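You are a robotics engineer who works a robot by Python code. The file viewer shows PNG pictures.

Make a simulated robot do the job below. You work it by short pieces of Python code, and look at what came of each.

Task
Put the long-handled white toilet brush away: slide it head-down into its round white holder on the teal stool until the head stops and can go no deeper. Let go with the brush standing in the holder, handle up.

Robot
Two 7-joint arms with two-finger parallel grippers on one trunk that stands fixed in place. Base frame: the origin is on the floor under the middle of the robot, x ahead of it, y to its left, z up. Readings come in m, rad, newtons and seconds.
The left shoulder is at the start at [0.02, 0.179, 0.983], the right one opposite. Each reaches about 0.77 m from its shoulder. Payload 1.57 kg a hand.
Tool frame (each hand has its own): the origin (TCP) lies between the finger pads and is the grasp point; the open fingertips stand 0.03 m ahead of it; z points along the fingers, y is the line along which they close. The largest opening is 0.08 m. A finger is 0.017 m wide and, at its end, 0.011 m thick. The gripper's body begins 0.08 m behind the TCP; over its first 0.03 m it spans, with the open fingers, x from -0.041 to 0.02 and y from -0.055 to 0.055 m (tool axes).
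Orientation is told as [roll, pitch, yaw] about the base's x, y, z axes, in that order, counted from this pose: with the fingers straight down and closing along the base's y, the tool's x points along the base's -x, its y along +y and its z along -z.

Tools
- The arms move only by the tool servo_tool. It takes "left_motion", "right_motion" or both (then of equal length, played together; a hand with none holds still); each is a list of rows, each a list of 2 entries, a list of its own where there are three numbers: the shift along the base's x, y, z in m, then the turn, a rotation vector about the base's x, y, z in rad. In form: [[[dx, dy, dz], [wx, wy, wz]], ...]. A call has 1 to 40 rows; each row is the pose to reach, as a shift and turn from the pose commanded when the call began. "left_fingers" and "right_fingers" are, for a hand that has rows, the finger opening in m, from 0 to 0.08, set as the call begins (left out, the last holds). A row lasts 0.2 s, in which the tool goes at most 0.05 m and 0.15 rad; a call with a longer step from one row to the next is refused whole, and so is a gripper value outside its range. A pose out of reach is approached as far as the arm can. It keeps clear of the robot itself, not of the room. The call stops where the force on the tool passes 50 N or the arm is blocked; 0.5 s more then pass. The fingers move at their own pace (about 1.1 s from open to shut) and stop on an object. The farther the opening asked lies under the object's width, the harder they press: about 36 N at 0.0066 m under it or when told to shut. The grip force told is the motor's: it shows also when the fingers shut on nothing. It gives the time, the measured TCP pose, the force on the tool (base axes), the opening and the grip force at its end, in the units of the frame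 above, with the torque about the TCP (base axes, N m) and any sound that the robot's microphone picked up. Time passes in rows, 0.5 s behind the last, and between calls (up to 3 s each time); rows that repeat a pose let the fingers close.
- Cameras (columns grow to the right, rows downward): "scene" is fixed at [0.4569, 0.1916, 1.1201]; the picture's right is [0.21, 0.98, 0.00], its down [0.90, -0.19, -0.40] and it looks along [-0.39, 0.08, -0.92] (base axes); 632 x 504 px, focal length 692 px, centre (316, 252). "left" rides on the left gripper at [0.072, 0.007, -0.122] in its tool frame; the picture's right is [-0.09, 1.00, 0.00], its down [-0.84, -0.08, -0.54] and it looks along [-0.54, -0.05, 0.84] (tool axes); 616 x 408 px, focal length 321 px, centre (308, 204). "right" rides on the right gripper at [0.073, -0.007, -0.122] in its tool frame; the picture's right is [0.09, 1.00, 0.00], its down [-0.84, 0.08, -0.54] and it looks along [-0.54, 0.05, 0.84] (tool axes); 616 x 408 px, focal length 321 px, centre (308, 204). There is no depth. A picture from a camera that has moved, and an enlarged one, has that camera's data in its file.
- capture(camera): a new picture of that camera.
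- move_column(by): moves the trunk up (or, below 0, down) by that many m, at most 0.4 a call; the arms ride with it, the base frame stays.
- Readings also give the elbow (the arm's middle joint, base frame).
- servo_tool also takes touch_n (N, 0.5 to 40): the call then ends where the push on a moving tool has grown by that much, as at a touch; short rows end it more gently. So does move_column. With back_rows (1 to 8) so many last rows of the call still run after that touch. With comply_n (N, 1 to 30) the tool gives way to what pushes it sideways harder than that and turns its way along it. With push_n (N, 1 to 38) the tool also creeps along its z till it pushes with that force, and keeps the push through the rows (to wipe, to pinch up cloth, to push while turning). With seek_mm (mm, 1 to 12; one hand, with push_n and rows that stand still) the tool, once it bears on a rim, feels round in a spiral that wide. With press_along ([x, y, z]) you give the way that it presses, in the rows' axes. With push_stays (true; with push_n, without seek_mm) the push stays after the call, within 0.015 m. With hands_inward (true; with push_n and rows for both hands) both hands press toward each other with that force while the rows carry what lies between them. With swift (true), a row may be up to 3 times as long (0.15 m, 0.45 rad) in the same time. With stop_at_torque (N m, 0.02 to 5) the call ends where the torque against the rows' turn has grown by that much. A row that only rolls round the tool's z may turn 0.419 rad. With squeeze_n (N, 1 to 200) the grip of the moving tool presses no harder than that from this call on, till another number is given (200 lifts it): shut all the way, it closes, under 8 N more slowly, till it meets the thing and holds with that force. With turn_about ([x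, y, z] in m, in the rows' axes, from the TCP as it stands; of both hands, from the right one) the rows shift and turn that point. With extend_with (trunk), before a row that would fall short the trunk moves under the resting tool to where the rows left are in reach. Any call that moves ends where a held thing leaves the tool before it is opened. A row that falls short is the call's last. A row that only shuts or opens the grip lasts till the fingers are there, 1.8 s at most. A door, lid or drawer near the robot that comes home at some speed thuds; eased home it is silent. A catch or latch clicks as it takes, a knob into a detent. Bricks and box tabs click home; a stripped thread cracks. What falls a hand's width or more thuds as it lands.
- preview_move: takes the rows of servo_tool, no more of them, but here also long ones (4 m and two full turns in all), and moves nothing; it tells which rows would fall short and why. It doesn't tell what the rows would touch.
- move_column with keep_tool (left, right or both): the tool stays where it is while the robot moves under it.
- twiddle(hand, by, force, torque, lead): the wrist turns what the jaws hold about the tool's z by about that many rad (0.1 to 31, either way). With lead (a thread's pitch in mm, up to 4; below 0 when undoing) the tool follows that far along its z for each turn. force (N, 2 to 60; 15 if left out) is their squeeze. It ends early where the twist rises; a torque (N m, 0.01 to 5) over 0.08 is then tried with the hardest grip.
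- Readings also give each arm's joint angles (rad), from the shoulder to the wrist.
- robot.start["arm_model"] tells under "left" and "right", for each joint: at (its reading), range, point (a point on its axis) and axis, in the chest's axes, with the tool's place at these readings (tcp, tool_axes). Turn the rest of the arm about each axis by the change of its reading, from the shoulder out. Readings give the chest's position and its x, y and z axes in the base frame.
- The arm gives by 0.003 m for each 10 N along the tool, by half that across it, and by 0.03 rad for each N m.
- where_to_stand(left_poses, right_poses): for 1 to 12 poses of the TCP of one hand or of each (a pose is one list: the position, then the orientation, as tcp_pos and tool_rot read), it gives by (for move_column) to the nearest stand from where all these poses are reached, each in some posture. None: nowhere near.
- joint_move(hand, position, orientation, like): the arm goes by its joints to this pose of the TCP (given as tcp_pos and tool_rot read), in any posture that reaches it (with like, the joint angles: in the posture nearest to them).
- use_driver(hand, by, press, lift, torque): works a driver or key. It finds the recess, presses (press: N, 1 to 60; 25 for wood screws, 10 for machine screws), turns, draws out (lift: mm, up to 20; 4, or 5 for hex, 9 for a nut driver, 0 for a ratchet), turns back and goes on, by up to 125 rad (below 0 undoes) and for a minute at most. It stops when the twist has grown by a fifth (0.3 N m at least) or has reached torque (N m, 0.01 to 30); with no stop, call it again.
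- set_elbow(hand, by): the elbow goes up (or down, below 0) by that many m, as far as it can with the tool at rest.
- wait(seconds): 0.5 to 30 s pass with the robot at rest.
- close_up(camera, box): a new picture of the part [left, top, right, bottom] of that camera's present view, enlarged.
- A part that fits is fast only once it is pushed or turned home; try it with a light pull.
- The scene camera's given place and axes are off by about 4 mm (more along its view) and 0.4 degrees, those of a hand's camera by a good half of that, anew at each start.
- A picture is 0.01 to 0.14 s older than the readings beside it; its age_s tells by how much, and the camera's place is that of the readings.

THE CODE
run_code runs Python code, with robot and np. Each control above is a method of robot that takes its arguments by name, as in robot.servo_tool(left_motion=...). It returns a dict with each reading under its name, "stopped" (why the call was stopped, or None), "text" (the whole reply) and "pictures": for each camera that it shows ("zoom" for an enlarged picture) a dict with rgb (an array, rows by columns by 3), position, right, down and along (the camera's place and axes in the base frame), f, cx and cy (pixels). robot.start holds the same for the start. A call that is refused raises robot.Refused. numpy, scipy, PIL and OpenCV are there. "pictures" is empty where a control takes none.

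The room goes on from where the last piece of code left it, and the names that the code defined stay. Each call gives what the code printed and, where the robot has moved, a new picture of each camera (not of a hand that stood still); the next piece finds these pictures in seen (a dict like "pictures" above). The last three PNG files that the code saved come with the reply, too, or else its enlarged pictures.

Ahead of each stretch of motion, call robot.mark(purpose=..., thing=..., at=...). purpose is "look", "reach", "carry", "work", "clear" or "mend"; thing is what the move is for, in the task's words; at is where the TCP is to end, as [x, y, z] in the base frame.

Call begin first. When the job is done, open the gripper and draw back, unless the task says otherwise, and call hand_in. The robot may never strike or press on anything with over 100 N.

Request:
begin()

```text
The code runs in /workdir/runs/start0.
t: 0.0
left_tcp_pos: [0.2308, 0.3284, 0.5878]
left_tool_rot: [0.0, -0.001, 0.0]
left_wrist_force: [0.1, -0.5, -0.4]
left_torque: [-0.05, -0.01, -0.01]
left_grip_width: 0.0801
left_gripper_force: 0.0
left_joint angles: [-0.379, 0.719, 0.182, 2.143, 0.745, -1.737, 0.248]
left_elbow: [-0.0341, 0.3726, 0.7705]
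right_tcp_pos: [0.2725, 0.0508, 0.5814]
right_tool_rot: [0.0, 0.0, -0.001]
right_wrist_force: [-0.2, -0.2, -1.1]
right_torque: [-0.02, 0.0, 0.0]
right_grip_width: 0.0799
right_gripper_force: 0.0
right_joint angles: [1.19, 0.194, -1.857, 1.806, -2.032, 1.333, -1.419]
right_elbow: [0.2906, -0.209, 0.868]
trunk travel left (down, up): [-0.037, 0.533]
chest position: [-0.0005, 0.0002, 0.9828]
chest axes: [[1.0, 0.0, 0.0], [0.0, 1.0, 0.0], [0.0, 0.0, 1.0]]
at 0 s; pictures: scene, right, left
```

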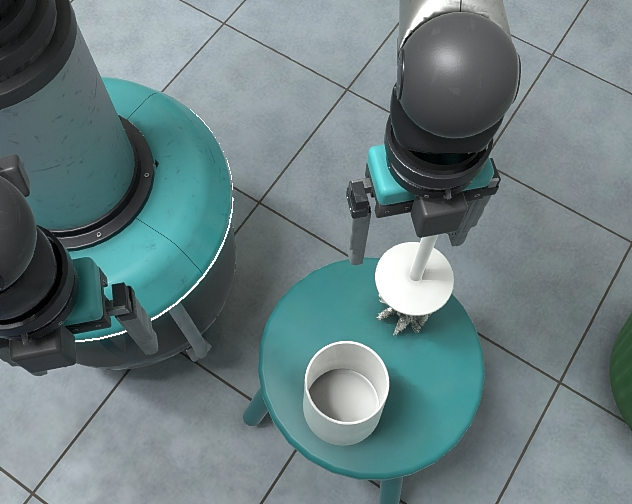

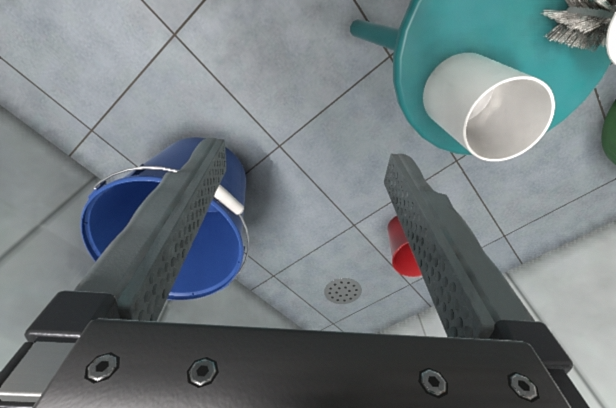

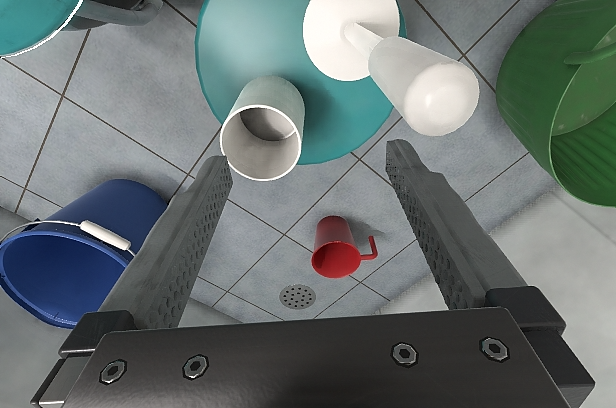

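```python
from PIL import Image
S=robot.start
for k,p in S['pictures'].items():
    print(k,{a:(np.round(b,4).tolist() if a!='rgb' else b.shape) for a,b in p.items()})
print({k:v for k,v in S.items() if k not in('pictures','text')})
for k,p in S['pictures'].items():
    im=Image.fromarray(p['rgb']); im.resize((im.width*2,im.height*2),Image.LANCZOS).save(f'{k}0.png')
```

```text
scene {'position': [0.4569, 0.1916, 1.1201], 'right': [0.2065, 0.9784, 0.0], 'down': [0.8968, -0.1893, -0.3998], 'along': [-0.3912, 0.0826, -0.9166], 'f': 692.4, 'cx': 316.0, 'cy': 252.0, 'age_s': 0.039, 'rgb': (504, 632, 3)}
right {'position': [0.1991, 0.044, 0.7042], 'right': [-0.0917, 0.9958, -0.0012], 'down': [0.8369, 0.0777, 0.5419], 'along': [0.5396, 0.0487, -0.8405], 'f': 320.7, 'cx': 308.0, 'cy': 204.0, 'age_s': 0.049, 'rgb': (408, 616, 3)}
left {'position': [0.1596, 0.3341, 0.7086], 'right': [0.0937, 0.9956, -0.0001], 'down': [0.8371, -0.0787, 0.5414], 'along': [0.539, -0.0509, -0.8407], 'f': 320.7, 'cx': 308.0, 'cy': 204.0, 'age_s': 0.053, 'rgb': (408, 616, 3)}
{'stopped': None, 't': 0.0, 'left_tcp_pos': [0.2308, 0.3284, 0.5878], 'left_tool_rot': [0.0, -0.001, 0.0], 'left_wrist_force': [0.1, -0.5, -0.4], 'left_torque': [-0.05, -0.01, -0.01], 'left_grip_width': 0.0801, 'left_gripper_force': 0.0, 'left_joint angles': [-0.379, 0.719, 0.182, 2.143, 0.745, -1.737, 0.248], 'left_elbow': [-0.0341, 0.3726, 0.7705], 'right_tcp_pos': [0.2725, 0.0508, 0.5814], 'right_tool_rot': [0.0, 0.0, -0.001], 'right_wrist_force': [-0.2, -0.2, -1.1], 'right_torque': [-0.02, 0.0, 0.0], 'right_grip_width': 0.0799, 'right_gripper_force': 0.0, 'right_joint angles': [1.19, 0.194, -1.857, 1.806, -2.032, 1.333, -1.419], 'right_elbow': [0.2906, -0.209, 0.868], 'trunk travel left (down, up)': [-0.037, 0.533], 'chest position':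 [-0.0005, 0.0002, 0.9828], 'chest axes': [[1.0, 0.0, 0.0], [0.0, 1.0, 0.0], [0.0, 0.0, 1.0]], 'arm_model': {'left': {'at': [-0.37926, 0.71977, 0.18221, 2.14309, 0.74595, -1.73713, 0.24836], 'range': [[-1.15192, 2.96706], [-0.40143, 2.56563], [-2.56563, 2.56563], [0.03491, 2.51327], [-2.86234, 2.86234], [-2.00713, 2.00713], [-3.00197, 3.00197]], 'point': [[0.02, 0.1132, 0.0], [0.02, 0.1792, 0.0], [-0.0043, 0.2368, -0.061], [-0.034, 0.375, -0.2106], [0.0563, 0.372, -0.2168], [0.2311, 0.3277, -0.1866], [0.231, 0.3277, -0.2416]], 'axis': [[0.0, -1.0, 0.0], [0.9289, 0.0, -0.3703], [0.2784, -0.6592, 0.6985], [-0.0717, -0.7395, -0.6693], [-0.956, 0.2424, -0.1654], [-0.2458, -0.9693, 0.0], [0.0001, 0.0, 1.0]], 'slides': [False, False, False, False, False, False, False], 'tcp': [0.231, 0.3277, -0.3966], 'tool_axes': [[-1.0, -0.0001, 0.0001], [-0.0001, 1.0, 0.0], [-0.0001, 0.0, -1.0]]}, 'right': {'at': [1.18997, 0.1946, -1.85651, 1.80642, -2.03156, 1.33273, -1.41808], 'range': [[-1.15192, 2.96706], [-0.40143, 2.56563], [-2.56563, 2.56563], [0.03491, 2.51327], [-2.86234, 2.86234], [-2.00713, 2.00713], [-3.00197, 3.00197]], 'point': [[0.02, -0.1132, 0.0], [0.02, -0.1792, 0.0], [0.0996, -0.1961, -0.0319], [0.2872, -0.2089, -0.1155], [0.3, -0.1253, -0.1481], [0.2731, 0.0502, -0.1913], [0.2732, 0.0502, -0.2463]], 'axis': [[0.0, -1.0, 0.0], [-0.3716, 0.0, -0.9284], [0.9109, -0.1933, -0.3646], [0.4071, 0.2766, 0.8705], [-0.1471, 0.9605, -0.2364], [-0.9885, -0.1515, -0.0003], [0.0004, -0.0005, -1.0]], 'slides': [False, False, False, False, False, False, False], 'tcp': [0.2732, 0.0501, -0.4013], 'tool_axes': [[-1.0, 0.0006, -0.0004], [0.0006, 1.0, -0.0005], [0.0004, -0.0005, -1.0]]}}}
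at 0 s; pictures: scene0.png, right0.png, left0.png
```

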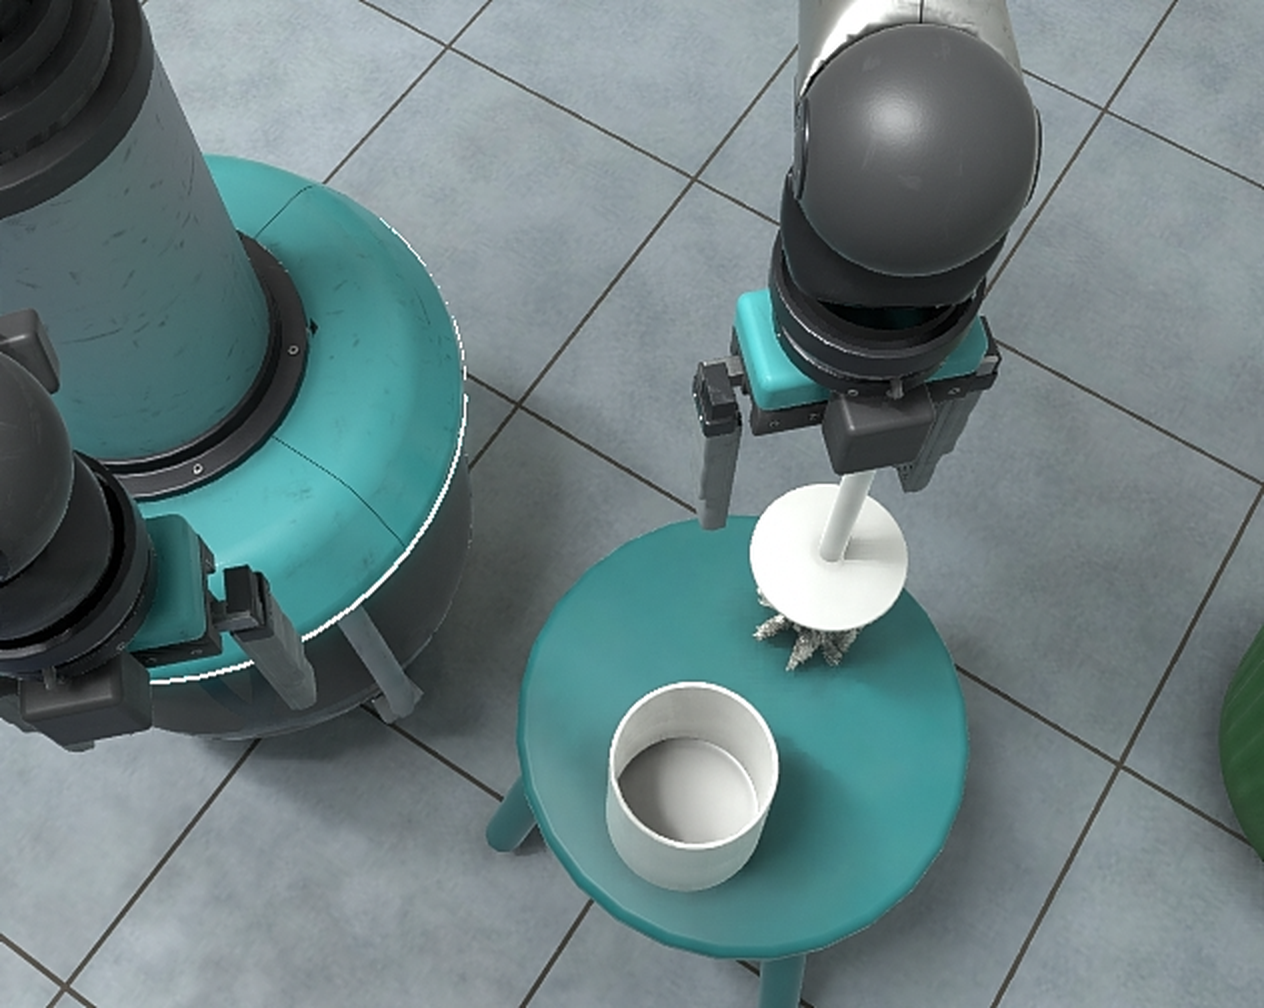

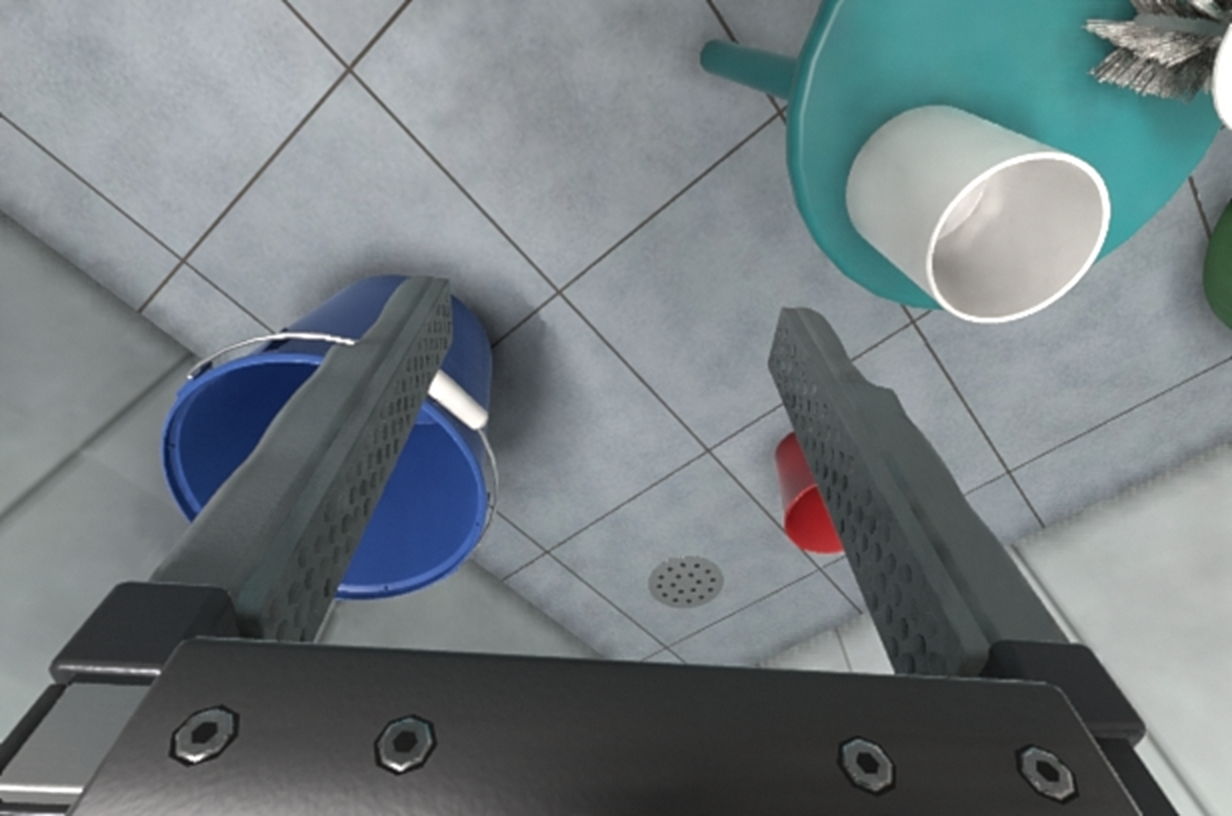

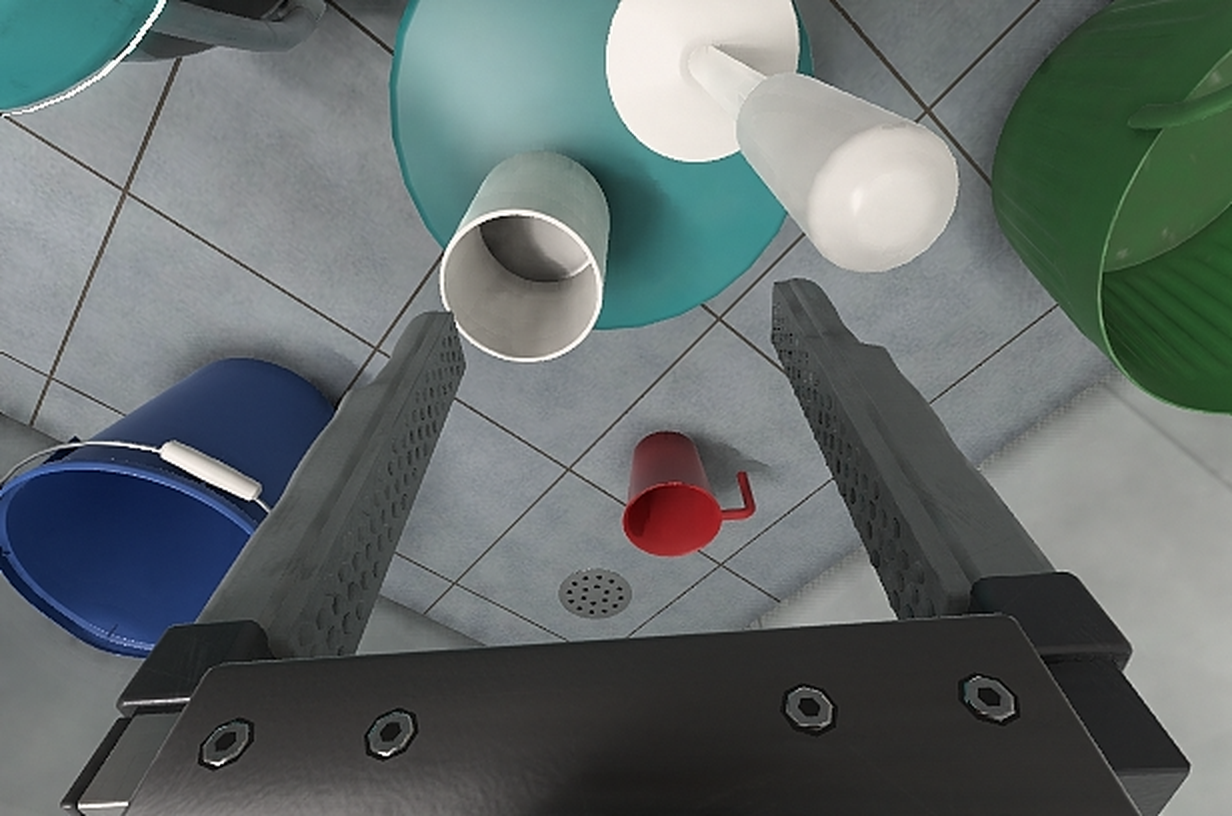

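```python
Z={}
def cu(name,cam,box):
    r=robot.close_up(camera=cam,box=box); p=r['pictures']['zoom']; Z[name]=p
    Image.fromarray(p['rgb']).save(name+'.png')
    print(name,{a:(np.round(b,4).tolist() if a!='rgb' else b.shape) for a,b in p.items()})
    return p
cu('s_h','scene',[280,325,420,455])
cu('s_b','scene',[340,205,490,345])
cu('l_b','left',[290,0,500,150])
```

```text
s_h {'position': [0.4569, 0.1916, 1.1201], 'right': [0.2065, 0.9784, 0.0], 'down': [0.8968, -0.1893, -0.3998], 'along': [-0.3912, 0.0826, -0.9166], 'f': 2684.2, 'cx': 184.2, 'cy': -283.0, 'age_s': 0.039, 'rgb': (504, 632, 3)}
s_b {'position': [0.4569, 0.1916, 1.1201], 'right': [0.2065, 0.9784, 0.0], 'down': [0.8968, -0.1893, -0.3998], 'along': [-0.3912, 0.0826, -0.9166], 'f': 2492.5, 'cx': -40.4, 'cy': 169.2, 'age_s': 0.039, 'rgb': (504, 632, 3)}
l_b {'position': [0.1596, 0.3341, 0.7086], 'right': [0.0937, 0.9956, -0.0001], 'down': [0.8371, -0.0787, 0.5414], 'along': [0.539, -0.0509, -0.8407], 'f': 872.2, 'cx': 71.4, 'cy': 554.9, 'age_s': 0.053, 'rgb': (408, 616, 3)}
at 0 s; pictures: s_h.png, s_b.png, l_b.png
```

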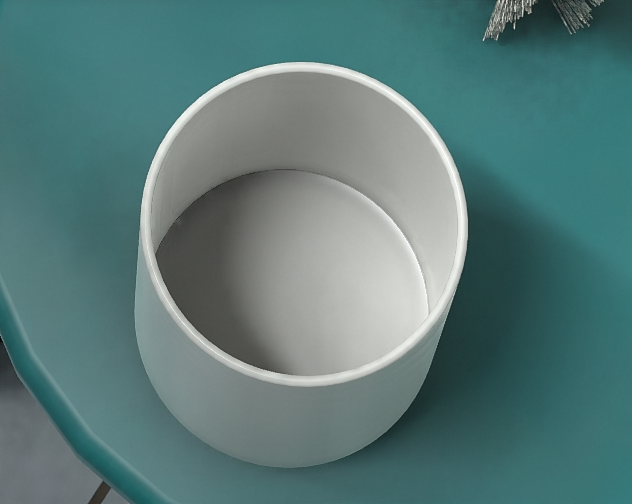

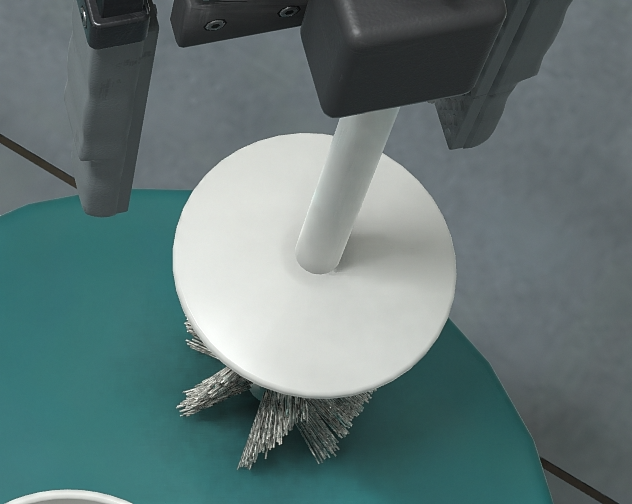

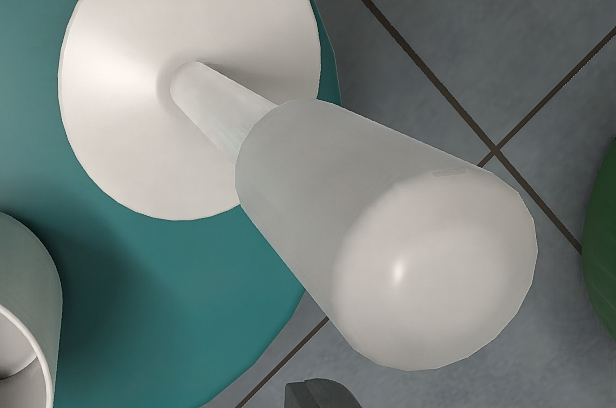

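```python
cu('l_h','left',[190,65,340,195])
cu('r_h','right',[410,40,570,170])
cu('r_b','right',[516,0,616,80])
```

```text
l_h {'position': [0.1596, 0.3341, 0.7086], 'right': [0.0937, 0.9956, -0.0001], 'down': [0.8371, -0.0787, 0.5414], 'along': [0.539, -0.0509, -0.8407], 'f': 1006.4, 'cx': 443.0, 'cy': 436.2, 'age_s': 0.053, 'rgb': (408, 616, 3)}
r_h {'position': [0.1991, 0.044, 0.7042], 'right': [-0.0917, 0.9958, -0.0012], 'down': [0.8369, 0.0777, 0.5419], 'along': [0.5396, 0.0487, -0.8405], 'f': 1006.4, 'cx': -263.2, 'cy': 514.7, 'age_s': 0.049, 'rgb': (408, 616, 3)}
r_b {'position': [0.1991, 0.044, 0.7042], 'right': [-0.0917, 0.9958, -0.0012], 'down': [0.8369, 0.0777, 0.5419], 'along': [0.5396, 0.0487, -0.8405], 'f': 1635.4, 'cx': -954.8, 'cy': 1040.4, 'age_s': 0.049, 'rgb': (408, 616, 3)}
at 0 s; pictures: l_h.png, r_h.png, r_b.png
```

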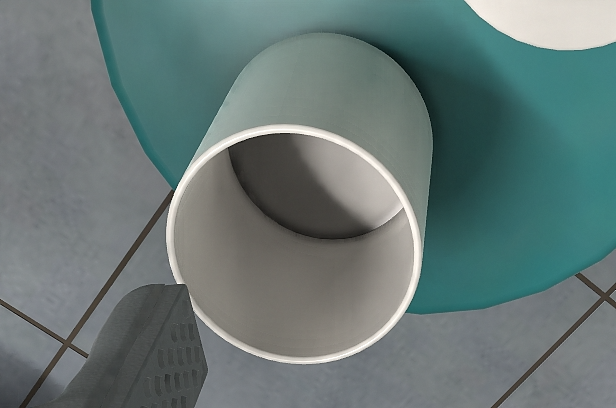

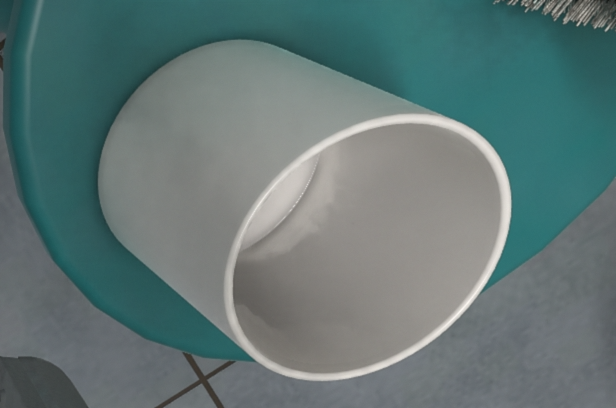

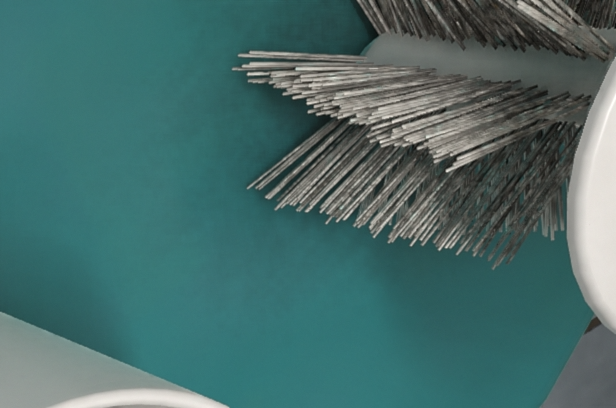

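```python
from scipy.optimize import least_squares
from PIL import ImageDraw
def ray(p,u,v):
    d=np.array(p['along'])+np.array(p['right'])*(u-p['cx'])/p['f']+np.array(p['down'])*(v-p['cy'])/p['f']
    return np.array(p['position']),d/np.linalg.norm(d)
def proj(p,X):
    d=np.atleast_2d(X)-np.array(p['position']); z=d@np.array(p['along'])
    return np.stack([p['cx']+p['f']*(d@np.array(p['right']))/z,p['cy']+p['f']*(d@np.array(p['down']))/z],1)
def onz(p,u,v,z):
    o,d=ray(p,u,v); return o+d*(z-o[2])/d[2]
def tri(obs):
    A=np.zeros((3,3));b=np.zeros(3)
    for p,u,v in obs:
        o,d=ray(p,u,v);M=np.eye(3)-np.outer(d,d);A+=M;b+=M@o
    X=np.linalg.solve(A,b)
    return X,[np.linalg.norm(np.cross(X-ray(p,u,v)[0],ray(p,u,v)[1])) for p,u,v in obs]
def fitc(obs,x0,fix=None):
    def res(x):
        return np.array([np.linalg.norm(onz(p,u,v,x[2])[:2]-x[:2])-x[3] for p,pts in obs for u,v in pts])
    r=least_squares(res,x0); return r.x,np.abs(r.fun).max(),r.fun.std()
rim=[(Z['s_h'],[(305,62),(467,225),(141,222),(308,386),(190,104),(420,108),(424,336),(188,337)]),
 (Z['l_h'],[(280,124),(166,235),(423,256),(308,364),(200,155),(385,168),(390,329),(215,332)]),
 (Z['r_h'],[(412,114),(511,205),(224,296),(320,380),(290,165),(450,325),(480,137),(250,357)])]
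print(fitc(rim,[.33,.27,.33,.05]))
for z in (.32,.34,.36):
  for p,pts in rim:
    P=np.array([onz(p,u,v,z)[:2] for u,v in pts])
    r=least_squares(lambda x:np.linalg.norm(P-x[:2],axis=1)-x[2],[*P.mean(0),.05]); print(z,r.x.round(4),r.fun.std().round(5))
base=[(Z['s_h'],[(290,467),(200,437),(150,380),(380,435)]),(Z['l_h'],[(325,32),(270,45),(400,68),(428,110)]),(Z['r_h'],[(99,185),(130,98),(180,57),(235,40)])]
print('base',fitc(base,[.33,.27,.23,.05]))
flo=[(Z['s_h'],[(285,169),(200,198),(380,208),(420,270),(428,310)]),(Z['l_h'],[(330,239),(260,210),(232,165),(395,215)]),(Z['r_h'],[(300,200),(318,160),(260,240)])]
print('floor',fitc(flo,[.33,.27,.23,.05]))
disc=[(Z['s_b'],[(173,260),(456,268),(318,398),(305,133),(215,165),(420,180),(210,355),(420,355)]),(Z['l_b'],[(58,80),(180,220),(100,185),(321,60),(78,3),(311,3)]),(Z['r_b'],[(567,220),(580,130),(590,305)])]
print('disc',fitc(disc,[.2,.37,.33,.05]))
print(tri([(Z['s_b'],318,254),(Z['l_b'],192,86)]))
```

```text
(array([0.29330923, 0.26503839, 0.367661  , 0.04618589]), np.float64(0.004700460287497425), np.float64(0.0025424382302399857))
0.32 [0.2841 0.2649 0.0493] 0.00029
0.32 [0.3134 0.2583 0.0522] 0.00026
0.32 [0.3043 0.2985 0.0527] 0.00028
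0.34 [0.2884 0.2631 0.048 ] 0.00028
0.34 [0.3055 0.2622 0.0496] 0.00025
0.34 [0.2989 0.2852 0.0499] 0.00026
0.36 [0.2927 0.2613 0.0468] 0.00027
0.36 [0.2976 0.2661 0.0469] 0.00023
0.36 [0.2934 0.272  0.0472] 0.00025
base (array([0.29327459, 0.26341911, 0.24967914, 0.05268299]), np.float64(0.003513059962341074), np.float64(0.0017618957435169302))
floor (array([0.2933511 , 0.26389728, 0.24878189, 0.04262269]), np.float64(0.0037761889047213254), np.float64(0.0018985222934782117))
disc (array([0.18894072, 0.36964293, 0.36264263, 0.04561469]), np.float64(0.005463521614173343), np.float64(0.002588950050116519))
(array([0.18955713, 0.370129  , 0.36701912]), [np.float64(0.0030083266044699263), np.float64(0.0030083266044700144)])
at 0 s; pictures: none, as the robot has not moved
```

```python
P0=S['pictures']
T={'left':[(127,190),(570,469),(718,320),(927,112),(458,583),(722,565),(377,349),(595,593)],
'right':[(349,68),(558,291),(708,449),(185,261),(781,113),(912,320),(1011,472),(548,552),(686,581)],
'scene':[(448,46),(695,178),(519,405),(1107,109),(1118,764),(65,986)]}
for k,pts in T.items():
    print(k,[onz(P0[k],u/2,v/2,0)[:2].round(4).tolist() for u,v in pts])
for z in np.arange(.52,.64,.01):
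    p=Z['l_b']
    P=np.array([onz(p,u,v,z)[:2] for u,v in [(537,250),(520,195),(484,168),(528,290),(500,331),(461,360),(418,370),(378,362),(348,338)]])
    r=least_squares(lambda x:np.linalg.norm(P-x[:2],axis=1)-x[2],[*P.mean(0),.02]); print(round(z,3),r.x.round(4),r.fun.std().round(5))
for z in np.arange(.44,.56,.01):
    P=np.array([onz(p,u,v,z)[:2] for u,v in [(313,98),(292,100),(270,111),(251,129),(238,153),(235,178),(240,203)]])
    r=least_squares(lambda x:np.linalg.norm(P-x[:2],axis=1)-x[2],[*P.mean(0),.02]); print('gb',round(z,3),r.x.round(4),r.fun.std().round(5))
for z in (.35,.36,.37,.38):
    P=np.array([onz(p,u,v,z)[:2] for u,v in disc[1][1]])
    r=least_squares(lambda x:np.linalg.norm(P-x[:2],axis=1)-x[2],[*P.mean(0),.04]); print('disc',round(z,3),r.x.round(4),r.fun.std().round(5), onz(p,192,86,z).round(4))
tcp=np.array(S['left_tcp_pos'])
for s in(-1,1):
    print(proj(Z['s_b'],tcp+[0,s*.04,-.03]),proj(Z['s_b'],tcp+[0,s*.051,-.03]),proj(P0['left'],tcp+[0,s*.04,-.03])*2)
```

```text
left [[0.2862, -0.2075], [0.709, 0.2176], [0.4996, 0.4257], [0.2883, 0.6383], [0.9207, 0.0093], [0.9194, 0.4285], [0.4995, 0.0041], [0.9643, 0.2242]]
right [[0.2829, -0.2103], [0.4954, 0.0024], [0.7058, 0.2157], [0.4982, -0.4223], [0.2838, 0.2179], [0.4933, 0.4268], [0.706, 0.6431], [0.9214, 0.0054], [0.965, 0.2248]]
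scene [[-0.5645, 0.2133], [-0.3506, 0.4254], [-0.1387, 0.2122], [-0.3472, 0.8506], [0.2871, 0.6326], [0.2833, -0.2157]]
0.52 [0.217  0.4063 0.0213] 0.00019
0.53 [0.2139 0.4024 0.0202] 0.00018
0.54 [0.2109 0.3986 0.019 ] 0.00017
0.55 [0.2078 0.3948 0.0179] 0.00016
0.56 [0.2048 0.391  0.0168] 0.00015
0.57 [0.2018 0.3871 0.0156] 0.00014
0.58 [0.1987 0.3833 0.0145] 0.00013
0.59 [0.1957 0.3795 0.0134] 0.00012
0.6 [0.1926 0.3757 0.0123] 0.00011
0.61 [0.1896 0.3718 0.0111] 0.0001
0.62 [0.1865 0.368  0.01  ] 9e-05
0.63 [0.1835 0.3642 0.0089] 8e-05
gb 0.44 [0.2078 0.3947 0.0182] 8e-05
gb 0.45 [0.206  0.3925 0.0176] 8e-05
gb 0.46 [0.2042 0.3902 0.0169] 7e-05
gb 0.47 [0.2024 0.3879 0.0162] 7e-05
gb 0.48 [0.2006 0.3857 0.0155] 7e-05
gb 0.49 [0.1989 0.3834 0.0148] 6e-05
gb 0.5 [0.1971 0.3812 0.0142] 6e-05
gb 0.51 [0.1953 0.3789 0.0135] 6e-05
gb 0.52 [0.1935 0.3767 0.0128] 6e-05
gb 0.53 [0.1917 0.3744 0.0121] 5e-05
gb 0.54 [0.1899 0.3721 0.0115] 5e-05
gb 0.55 [0.1881 0.3699 0.0108] 5e-05
gb 0.56 [0.1863 0.3676 0.0101] 4e-05
disc 0.35 [0.1907 0.374  0.0473] 0.00019 [0.1919 0.375  0.35  ]
disc 0.36 [0.1899 0.3729 0.046 ] 0.00018 [0.191  0.3739 0.36  ]
disc 0.37 [0.189  0.3718 0.0447] 0.00018 [0.1901 0.3727 0.37  ]
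disc 0.38 [0.1881 0.3707 0.0433] 0.00017 [0.1892 0.3716 0.38  ]
[[155.21737969 184.34124561]] [[111.60020757 192.85906508]] [[467.36015926 337.36114879]]
[[468.57780829 123.14636683]] [[511.14196513 114.83418642]] [[776.285147   310.88825376]]
at 0 s; pictures: none, as the robot has not moved
```

```python
from scipy.spatial.transform import Rotation as Rot
def adj(p,c):
    q=dict(p);R=Rot.from_rotvec(c[3:]).as_matrix()
    q['position']=np.array(p['position'])+c[:3]
    for k in('right','down','along'):q[k]=R@np.array(p[k])
    return q
def camof(p):
    for k in P0:
        if np.allclose(P0[k]['position'],p['position'],atol=1e-3):return k
names=['scene','left','right']
G={k:[(u/2,v/2) for u,v in (pts if k=='scene' else pts[:-1])] for k,pts in T.items()}
idx={k:[np.round((onz(P0[k],u,v,0)[:2]-[.285,.215])/.2121) for u,v in pts] for k,pts in G.items()}
def res(x):
    C={k:x[6*i:6*i+6] for i,k in enumerate(names)};r=[]
    for k in names:
        s=1 if k=='scene' else .55
        r+=list(C[k][:3]/(.003*s))+list(C[k][3:]/(.005*s))
    g=x[18:22];R=np.array([[np.cos(g[2]),-np.sin(g[2])],[np.sin(g[2]),np.cos(g[2])]])
    for k in names:
        for (u,v),ij in zip(G[k],idx[k]):
            X=np.r_[g[:2]+R@ij*g[3],0];r+=list((proj(adj(P0[k],C[k]),X)[0]-[u,v])/.7)
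    def circ(obs,c):
        return [(np.linalg.norm(onz(adj(p,C[camof(p)]),u,v,c[2])[:2]-c[:2])-c[3])/.0005 for p,pts in obs for u,v in pts]
    r+=circ(rim,x[22:26])+circ(disc,x[26:30])+circ(base,np.r_[x[22:24],x[30:32]])+circ(flo,np.r_[x[22:24],x[32:34]])
    return np.array(r)
x0=np.r_[np.zeros(18),.285,.215,0,.2121,.293,.265,.367,.046,.189,.37,.363,.0456,.25,.052,.25,.043]
B=least_squares(res,x0,x_scale=.01);x=B.x
print(x[:18].reshape(3,6).round(4),x[18:22].round(4),'rim',x[22:26].round(4),'disc',x[26:30].round(4),'base/floor',x[30:].round(4),B.fun.std())
print(np.sqrt(np.diag(np.linalg.inv(B.jac.T@B.jac)))[22:].round(4))
C={k:x[6*i:6*i+6] for i,k in enumerate(names)}
sb=adj(Z['s_b'],C['scene']);lb=adj(Z['l_b'],C['left']);rb=adj(Z['r_b'],C['right'])
print('shaft foot',tri([(sb,318,254),(lb,192,86)]))
for z in (.24,.25,.37,.45,.5,.52,.54,.61): print(z,proj(sb,[*x[26:28],z]).round(0),proj(lb,[*x[26:28],z]).round(0),proj(rb,[*x[26:28],z]).round(0))
for a,b in [((178,410),(235,66)),((240,468),(248,188))]:
    X,e=tri([(sb,*a),(rb,*b)]);print('bristle',X.round(4),e,np.linalg.norm(X[:2]-x[26:28]))
t0=np.array(S['left_tcp_pos'])
way=[[.228,.365,.582],[.189,.372,.575],[.189,.372,.72],[.293,.265,.72],[.293,.265,.58],[.293,.265,.70]]
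print(robot.preview_move(left_motion=[[list(np.array(w)-t0),[0,0,0]] for w in way])['text'])
```

```text
[[-0.0011  0.0045 -0.0001  0.003  -0.0021  0.0031]
 [-0.0016 -0.0011  0.0019  0.0027 -0.0017 -0.0003]
 [ 0.0019 -0.0002 -0.0018  0.0021 -0.0024 -0.0032]] [ 0.287   0.2169 -0.0015  0.2122] rim [0.2945 0.2667 0.3671 0.0462] disc [0.1887 0.3728 0.3593 0.0465] base/floor [0.2367 0.0499 0.2401 0.0459] 0.7228787820363228
[0.0013 0.0013 0.0012 0.0002 0.0012 0.0013 0.0014 0.0002 0.0023 0.0004
 0.0017 0.0004]
shaft foot (array([0.1893817 , 0.37280459, 0.36830392]), [np.float64(9.687082982259146e-05), np.float64(9.687082982266154e-05)])
0.24 [[271. 379.]] [[159.  60.]] [[397.  63.]]
0.25 [[274. 371.]] [[161.  61.]] [[426.  65.]]
0.37 [[318. 250.]] [[192.  84.]] [[909.  94.]]
0.45 [[355. 150.]] [[228. 111.]] [[1475.  129.]]
0.5 [[382.  77.]] [[263. 137.]] [[2044.  164.]]
0.52 [[394.  44.]] [[281. 151.]] [[2353.  183.]]
0.54 [[407.  10.]] [[304. 168.]] [[2735.  206.]]
0.61 [[ 456. -126.]] [[443. 273.]] [[5228.  359.]]
bristle [0.1925 0.3365 0.2361] [np.float64(0.0003181518576618695), np.float64(0.00031815185766185665)] 0.03641937596519852
bristle [0.218  0.354  0.2339] [np.float64(0.00014312002782133467), np.float64(0.00014312002782138127)] 0.03474449938010713
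every row is in reach
at 0 s; pictures: scene
```

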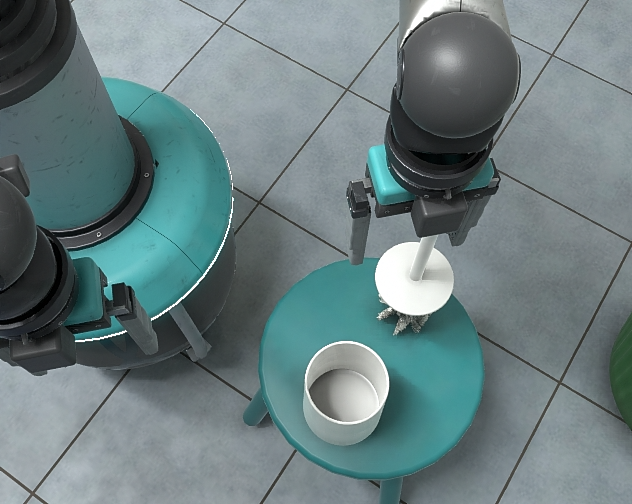

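```python
def show(r):
    print({k:r[k] for k in r if k in('t','stopped','left_tcp_pos','left_tool_rot','left_wrist_force','left_torque','left_grip_width','left_gripper_force','left_elbow','chest position') or 'sound' in k})
grasp=np.array([.189,.3728,.578])
robot.mark(purpose='reach',thing='toilet brush handle',at=grasp.tolist())
c=np.array([t0[0],grasp[1],.583]);rows=[]
for i in range(1,7):
    s=i/6;s=s*s*(3-2*s)
    rows.append([list((1-s)**2*t0+2*s*(1-s)*c+s*s*grasp-t0),[0,0,0]])
r=robot.servo_tool(left_motion=rows);show(r);R1=r
```

```text
{'stopped': None, 't': 1.6, 'left_tcp_pos': [0.1898, 0.373, 0.5772], 'left_tool_rot': [0.0, -0.001, 0.0], 'left_wrist_force': [0.3, 0.5, -0.8], 'left_torque': [0.01, -0.01, -0.03], 'left_grip_width': 0.0801, 'left_gripper_force': 0.0, 'left_elbow': [-0.0812, 0.3765, 0.793], 'chest position': [-0.0005, 0.0002, 0.9828]}
at 2 s; pictures: scene, left
```

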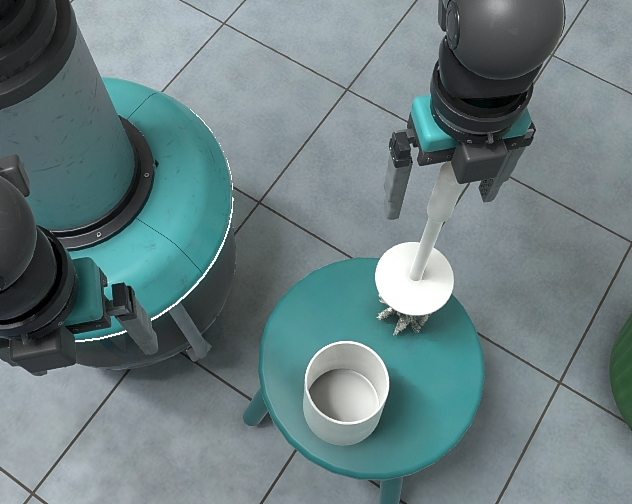

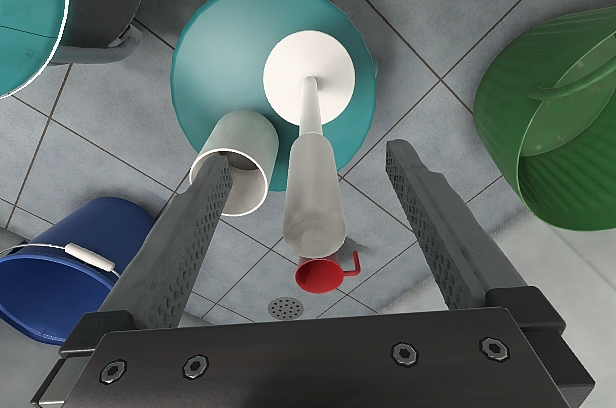

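```python
def overlay(name,p,circles,pts=()):
    im=Image.fromarray(p['rgb']).resize((p['rgb'].shape[1]*2,p['rgb'].shape[0]*2),Image.LANCZOS);d=ImageDraw.Draw(im)
    a=np.linspace(0,2*np.pi,60)
    for cx,cy,z,rr in circles:
        q=proj(p,np.stack([cx+rr*np.cos(a),cy+rr*np.sin(a),z+0*a],1))*2
        d.line([tuple(v) for v in q],fill=(255,0,0))
    for X in pts:
        u,v=proj(p,X)[0]*2;d.ellipse([u-3,v-3,u+3,v+3],outline=(255,255,0))
    im.save(name+'.png')
tcp=np.array(r['left_tcp_pos'])
tips=[tcp+[a,b,-.03] for a in(-.0085,.0085) for b in(-.04,.04)]
cs=[(.189,.3728,.54,.0115),(.189,.3728,.608,.0115),(.1887,.3728,.3593,.0465),(.2945,.2667,.3671,.0462)]
overlay('l1',adj(cu('l1','left',[170,20,450,270]),C['left']),cs,tips)
overlay('s1',adj(cu('s1','scene',[360,130,530,290]),C['scene']),cs,tips)
```

```text
l1 {'position': [0.118, 0.3787, 0.6981], 'right': [0.0935, 0.9956, -0.0003], 'down': [0.8366, -0.0784, 0.5422], 'along': [0.5397, -0.0509, -0.8402], 'f': 523.3, 'cx': 304.7, 'cy': 300.3, 'age_s': 0.046, 'rgb': (408, 616, 3)}
s1 {'position': [0.4569, 0.1916, 1.1201], 'right': [0.2065, 0.9784, 0.0], 'down': [0.8968, -0.1893, -0.3998], 'along': [-0.3912, 0.0826, -0.9166], 'f': 2180.9, 'cx': -90.3, 'cy': 384.3, 'age_s': 0.032, 'rgb': (504, 632, 3)}
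at 2 s; pictures: l1.png, s1.png
```

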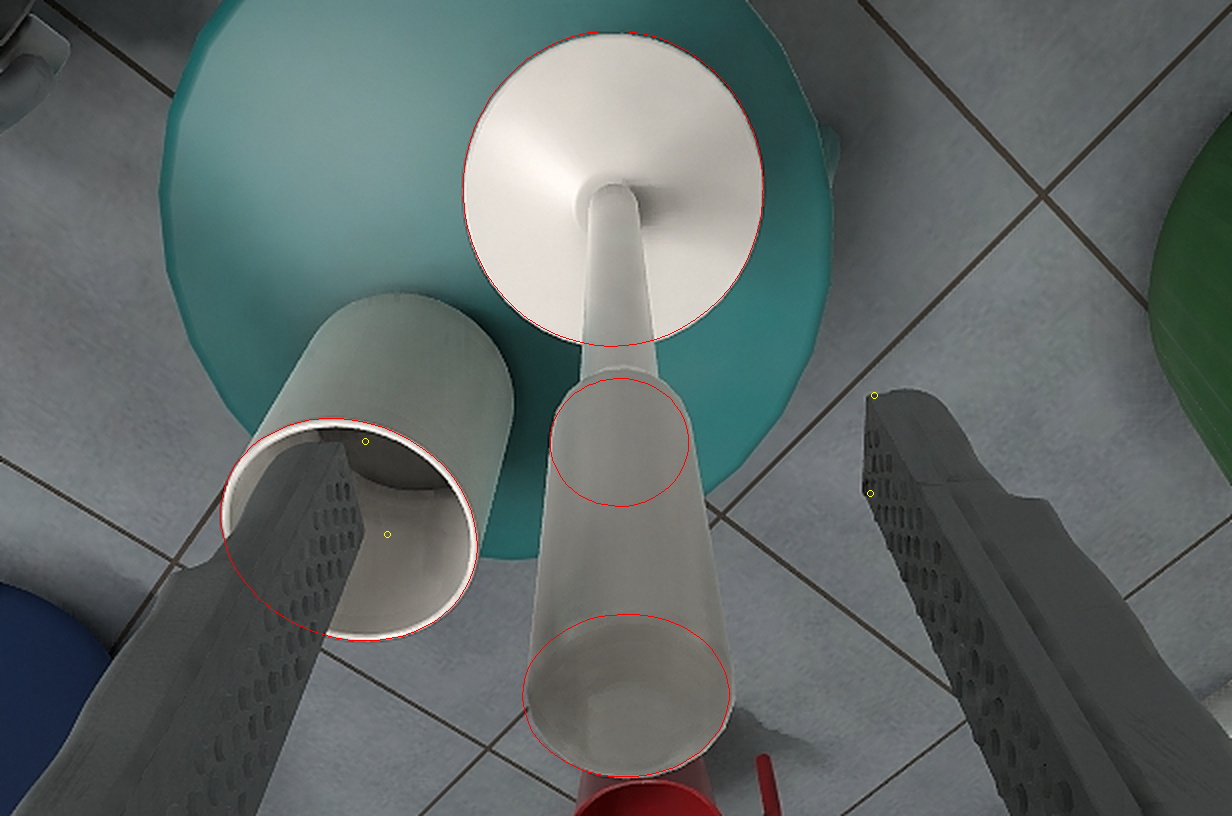

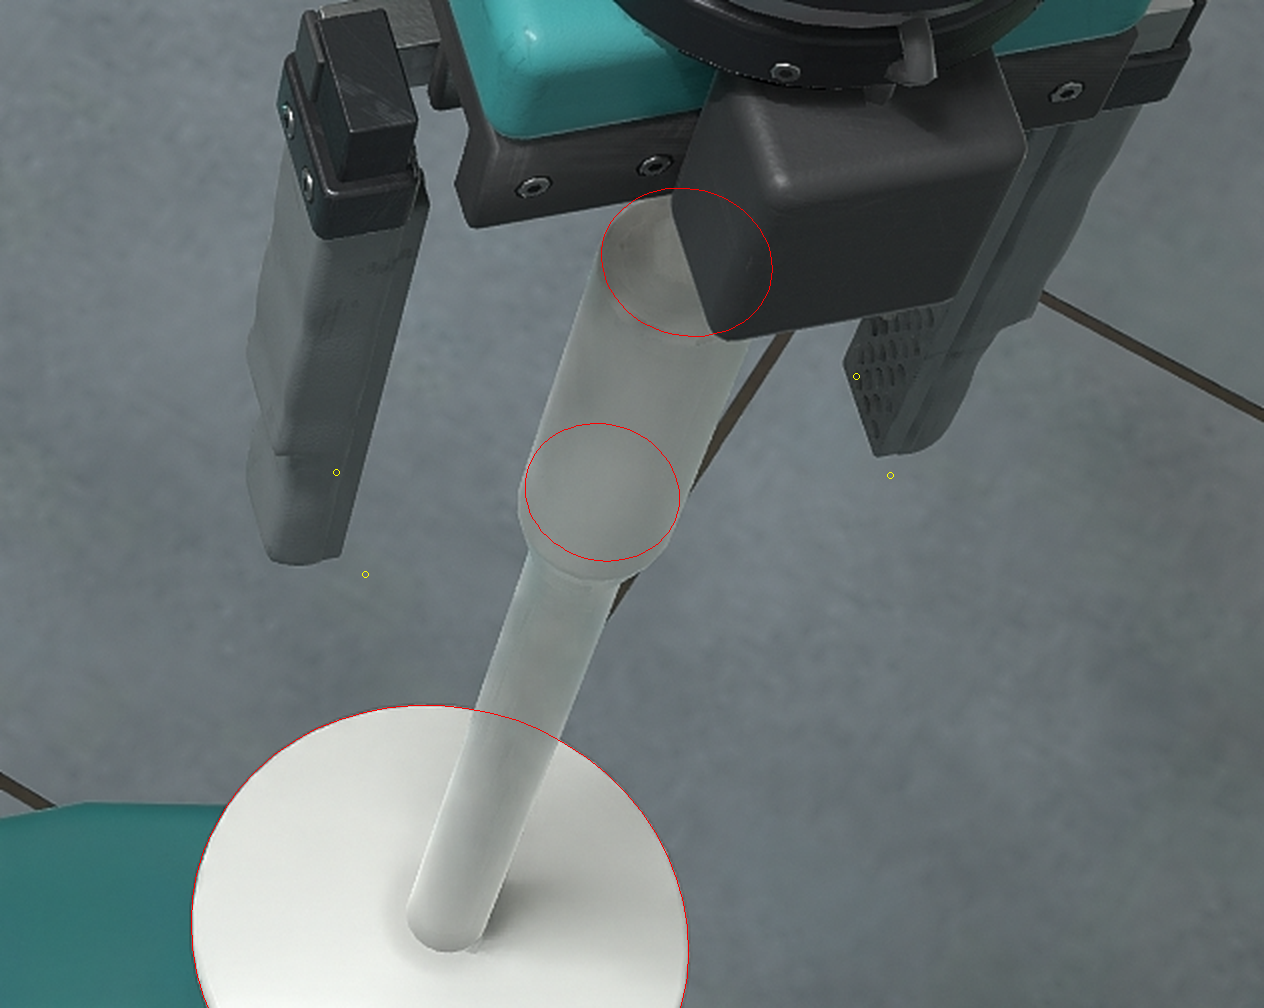

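```python
robot.mark(purpose='reach',thing='toilet brush handle',at=[.1895,.3748,.578])
r=robot.servo_tool(left_motion=[[[.0005,.002,0],[0,0,0]]]*4,left_fingers=0.0);show(r);R2=r;print(r['text'])
```

```text
{'stopped': None, 't': 2.5, 'left_tcp_pos': [0.1902, 0.374, 0.5762], 'left_tool_rot': [-0.002, -0.001, 0.0], 'left_wrist_force': [-0.3, -0.2, 0.5], 'left_torque': [-0.08, 0.0, 0.03], 'left_grip_width': 0.0235, 'left_gripper_force': 36.4, 'left_elbow': [-0.0799, 0.3775, 0.7962], 'chest position': [-0.0005, 0.0002, 0.9828]}
t: 2.5
left_tcp_pos: [0.1902, 0.374, 0.5762]
left_tool_rot: [-0.002, -0.001, 0.0]
left_wrist_force: [-0.3, -0.2, 0.5]
left_mean force: [-0.03, -0.1, -0.17]
left_torque: [-0.08, 0.0, 0.03]
left_grip_width: 0.0235
left_gripper_force: 36.4
left_joint angles: [-0.607, 0.717, 0.393, 2.112, 0.801, -1.614, 0.091]
left_elbow: [-0.0799, 0.3775, 0.7962]
right_tcp_pos: [0.2725, 0.0508, 0.5814]
right_tool_rot: [0.0, 0.0, -0.001]
right_wrist_force: [-0.3, -1.2, 0.2]
right_mean force: [0.06, 0.14, 0.1]
right_torque: [-0.01, 0.0, 0.0]
right_grip_width: 0.0799
right_gripper_force: 0.0
right_joint angles: [1.19, 0.194, -1.857, 1.806, -2.032, 1.333, -1.419]
right_elbow: [0.2906, -0.209, 0.868]
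left joints allow a turn about the tool's z of: [3.491, -3.491]
trunk travel left (down, up): [-0.037, 0.533]
chest position: [-0.0005, 0.0002, 0.9828]
chest axes: [[1.0, 0.0, 0.0], [0.0, 1.0, 0.0], [0.0, 0.0, 1.0]]
at 3 s; pictures: scene, left
```

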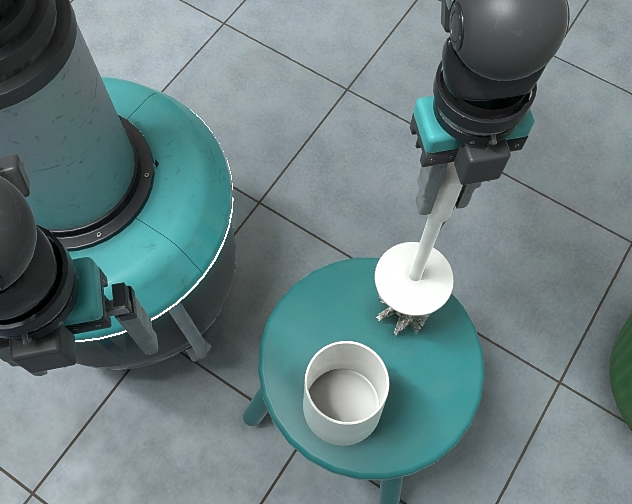

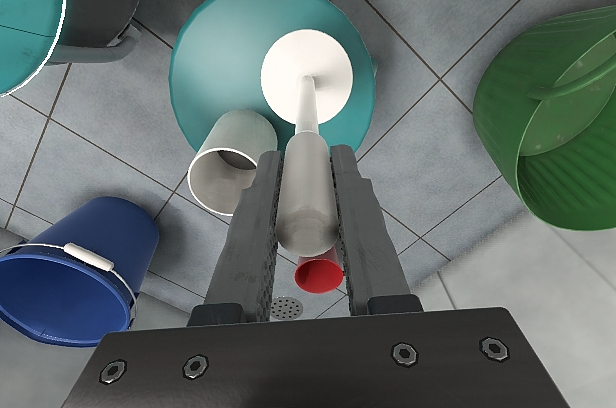

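```python
D=np.array([.1058,-.1061]);L=np.linalg.norm(D);u=D/L
prof=[(0,.008),(0,.03),(0,.062),(.002,.097),(.009,.128),(.026,.152),(.055,.164),(.088,.166),(.118,.163),(.140,.159),(L,.156),(L,.155)]
rows=[[[*(u*a),z],[0,0,0]] for a,z in prof]
pv=robot.preview_move(left_motion=rows)['text'];print(pv)
if 'every row is in reach' in pv:
    robot.mark(purpose='carry',thing='toilet brush',at=[.2953,.2687,.733])
    r=robot.servo_tool(left_motion=rows);show(r);R3=r
```

```text
every row is in reach
{'stopped': None, 't': 5.3, 'left_tcp_pos': [0.2945, 0.2665, 0.732], 'left_tool_rot': [0.0, -0.001, 0.0], 'left_wrist_force': [0.1, 0.0, -1.5], 'left_torque': [0.0, -0.01, -0.01], 'left_grip_width': 0.0231, 'left_gripper_force': 36.3, 'left_elbow': [0.12, 0.4461, 1.0515], 'chest position': [-0.0005, 0.0002, 0.9826]}
at 5 s; pictures: scene, left
```

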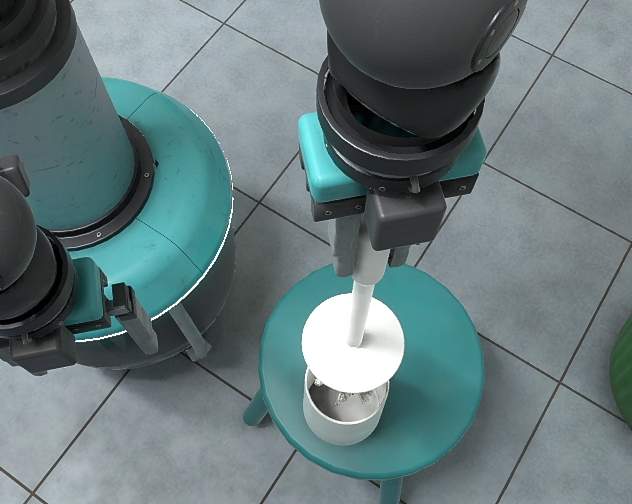

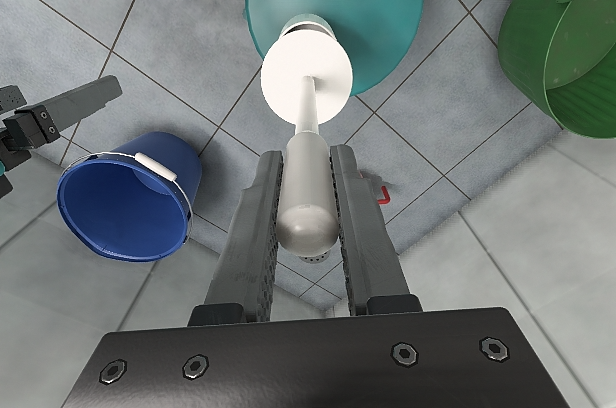

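```python
cs=[(.2945,.2667,.3593+.1555,.0465),(.2945,.2667,.3671,.0462),(.2945,.2667,.235+.1555,.036)]
overlay('s2',adj(cu('s2','scene',[270,280,440,450]),C['scene']),cs)
overlay('r2',adj(cu('r2','right',[416,30,616,210]),C['right']),cs,[[.2945,.2667,z] for z in(.39,.41,.43,.45)])
overlay('l2',adj(cu('l2','left',[230,0,390,140]),C['left']),cs)
```

```text
s2 {'position': [0.4569, 0.1916, 1.1201], 'right': [0.2065, 0.9784, 0.0], 'down': [0.8968, -0.1893, -0.3998], 'along': [-0.3912, 0.0826, -0.9166], 'f': 2052.7, 'cx': 200.4, 'cy': -83.0, 'age_s': 0.025, 'rgb': (504, 632, 3)}
r2 {'position': [0.1991, 0.044, 0.7042], 'right': [-0.0918, 0.9958, -0.0012], 'down': [0.8368, 0.0779, 0.5419], 'along': [0.5396, 0.0488, -0.8405], 'f': 726.9, 'cx': -82.1, 'cy': 394.4, 'age_s': 0.035, 'rgb': (408, 616, 3)}
l2 {'position': [0.2228, 0.2754, 0.8534], 'right': [0.0924, 0.9958, -0.002], 'down': [0.8365, -0.0766, 0.5426], 'along': [0.5401, -0.0518, -0.8399], 'f': 934.5, 'cx': 302.2, 'cy': 594.5, 'age_s': 0.039, 'rgb': (408, 616, 3)}
at 5 s; pictures: s2.png, r2.png, l2.png
```

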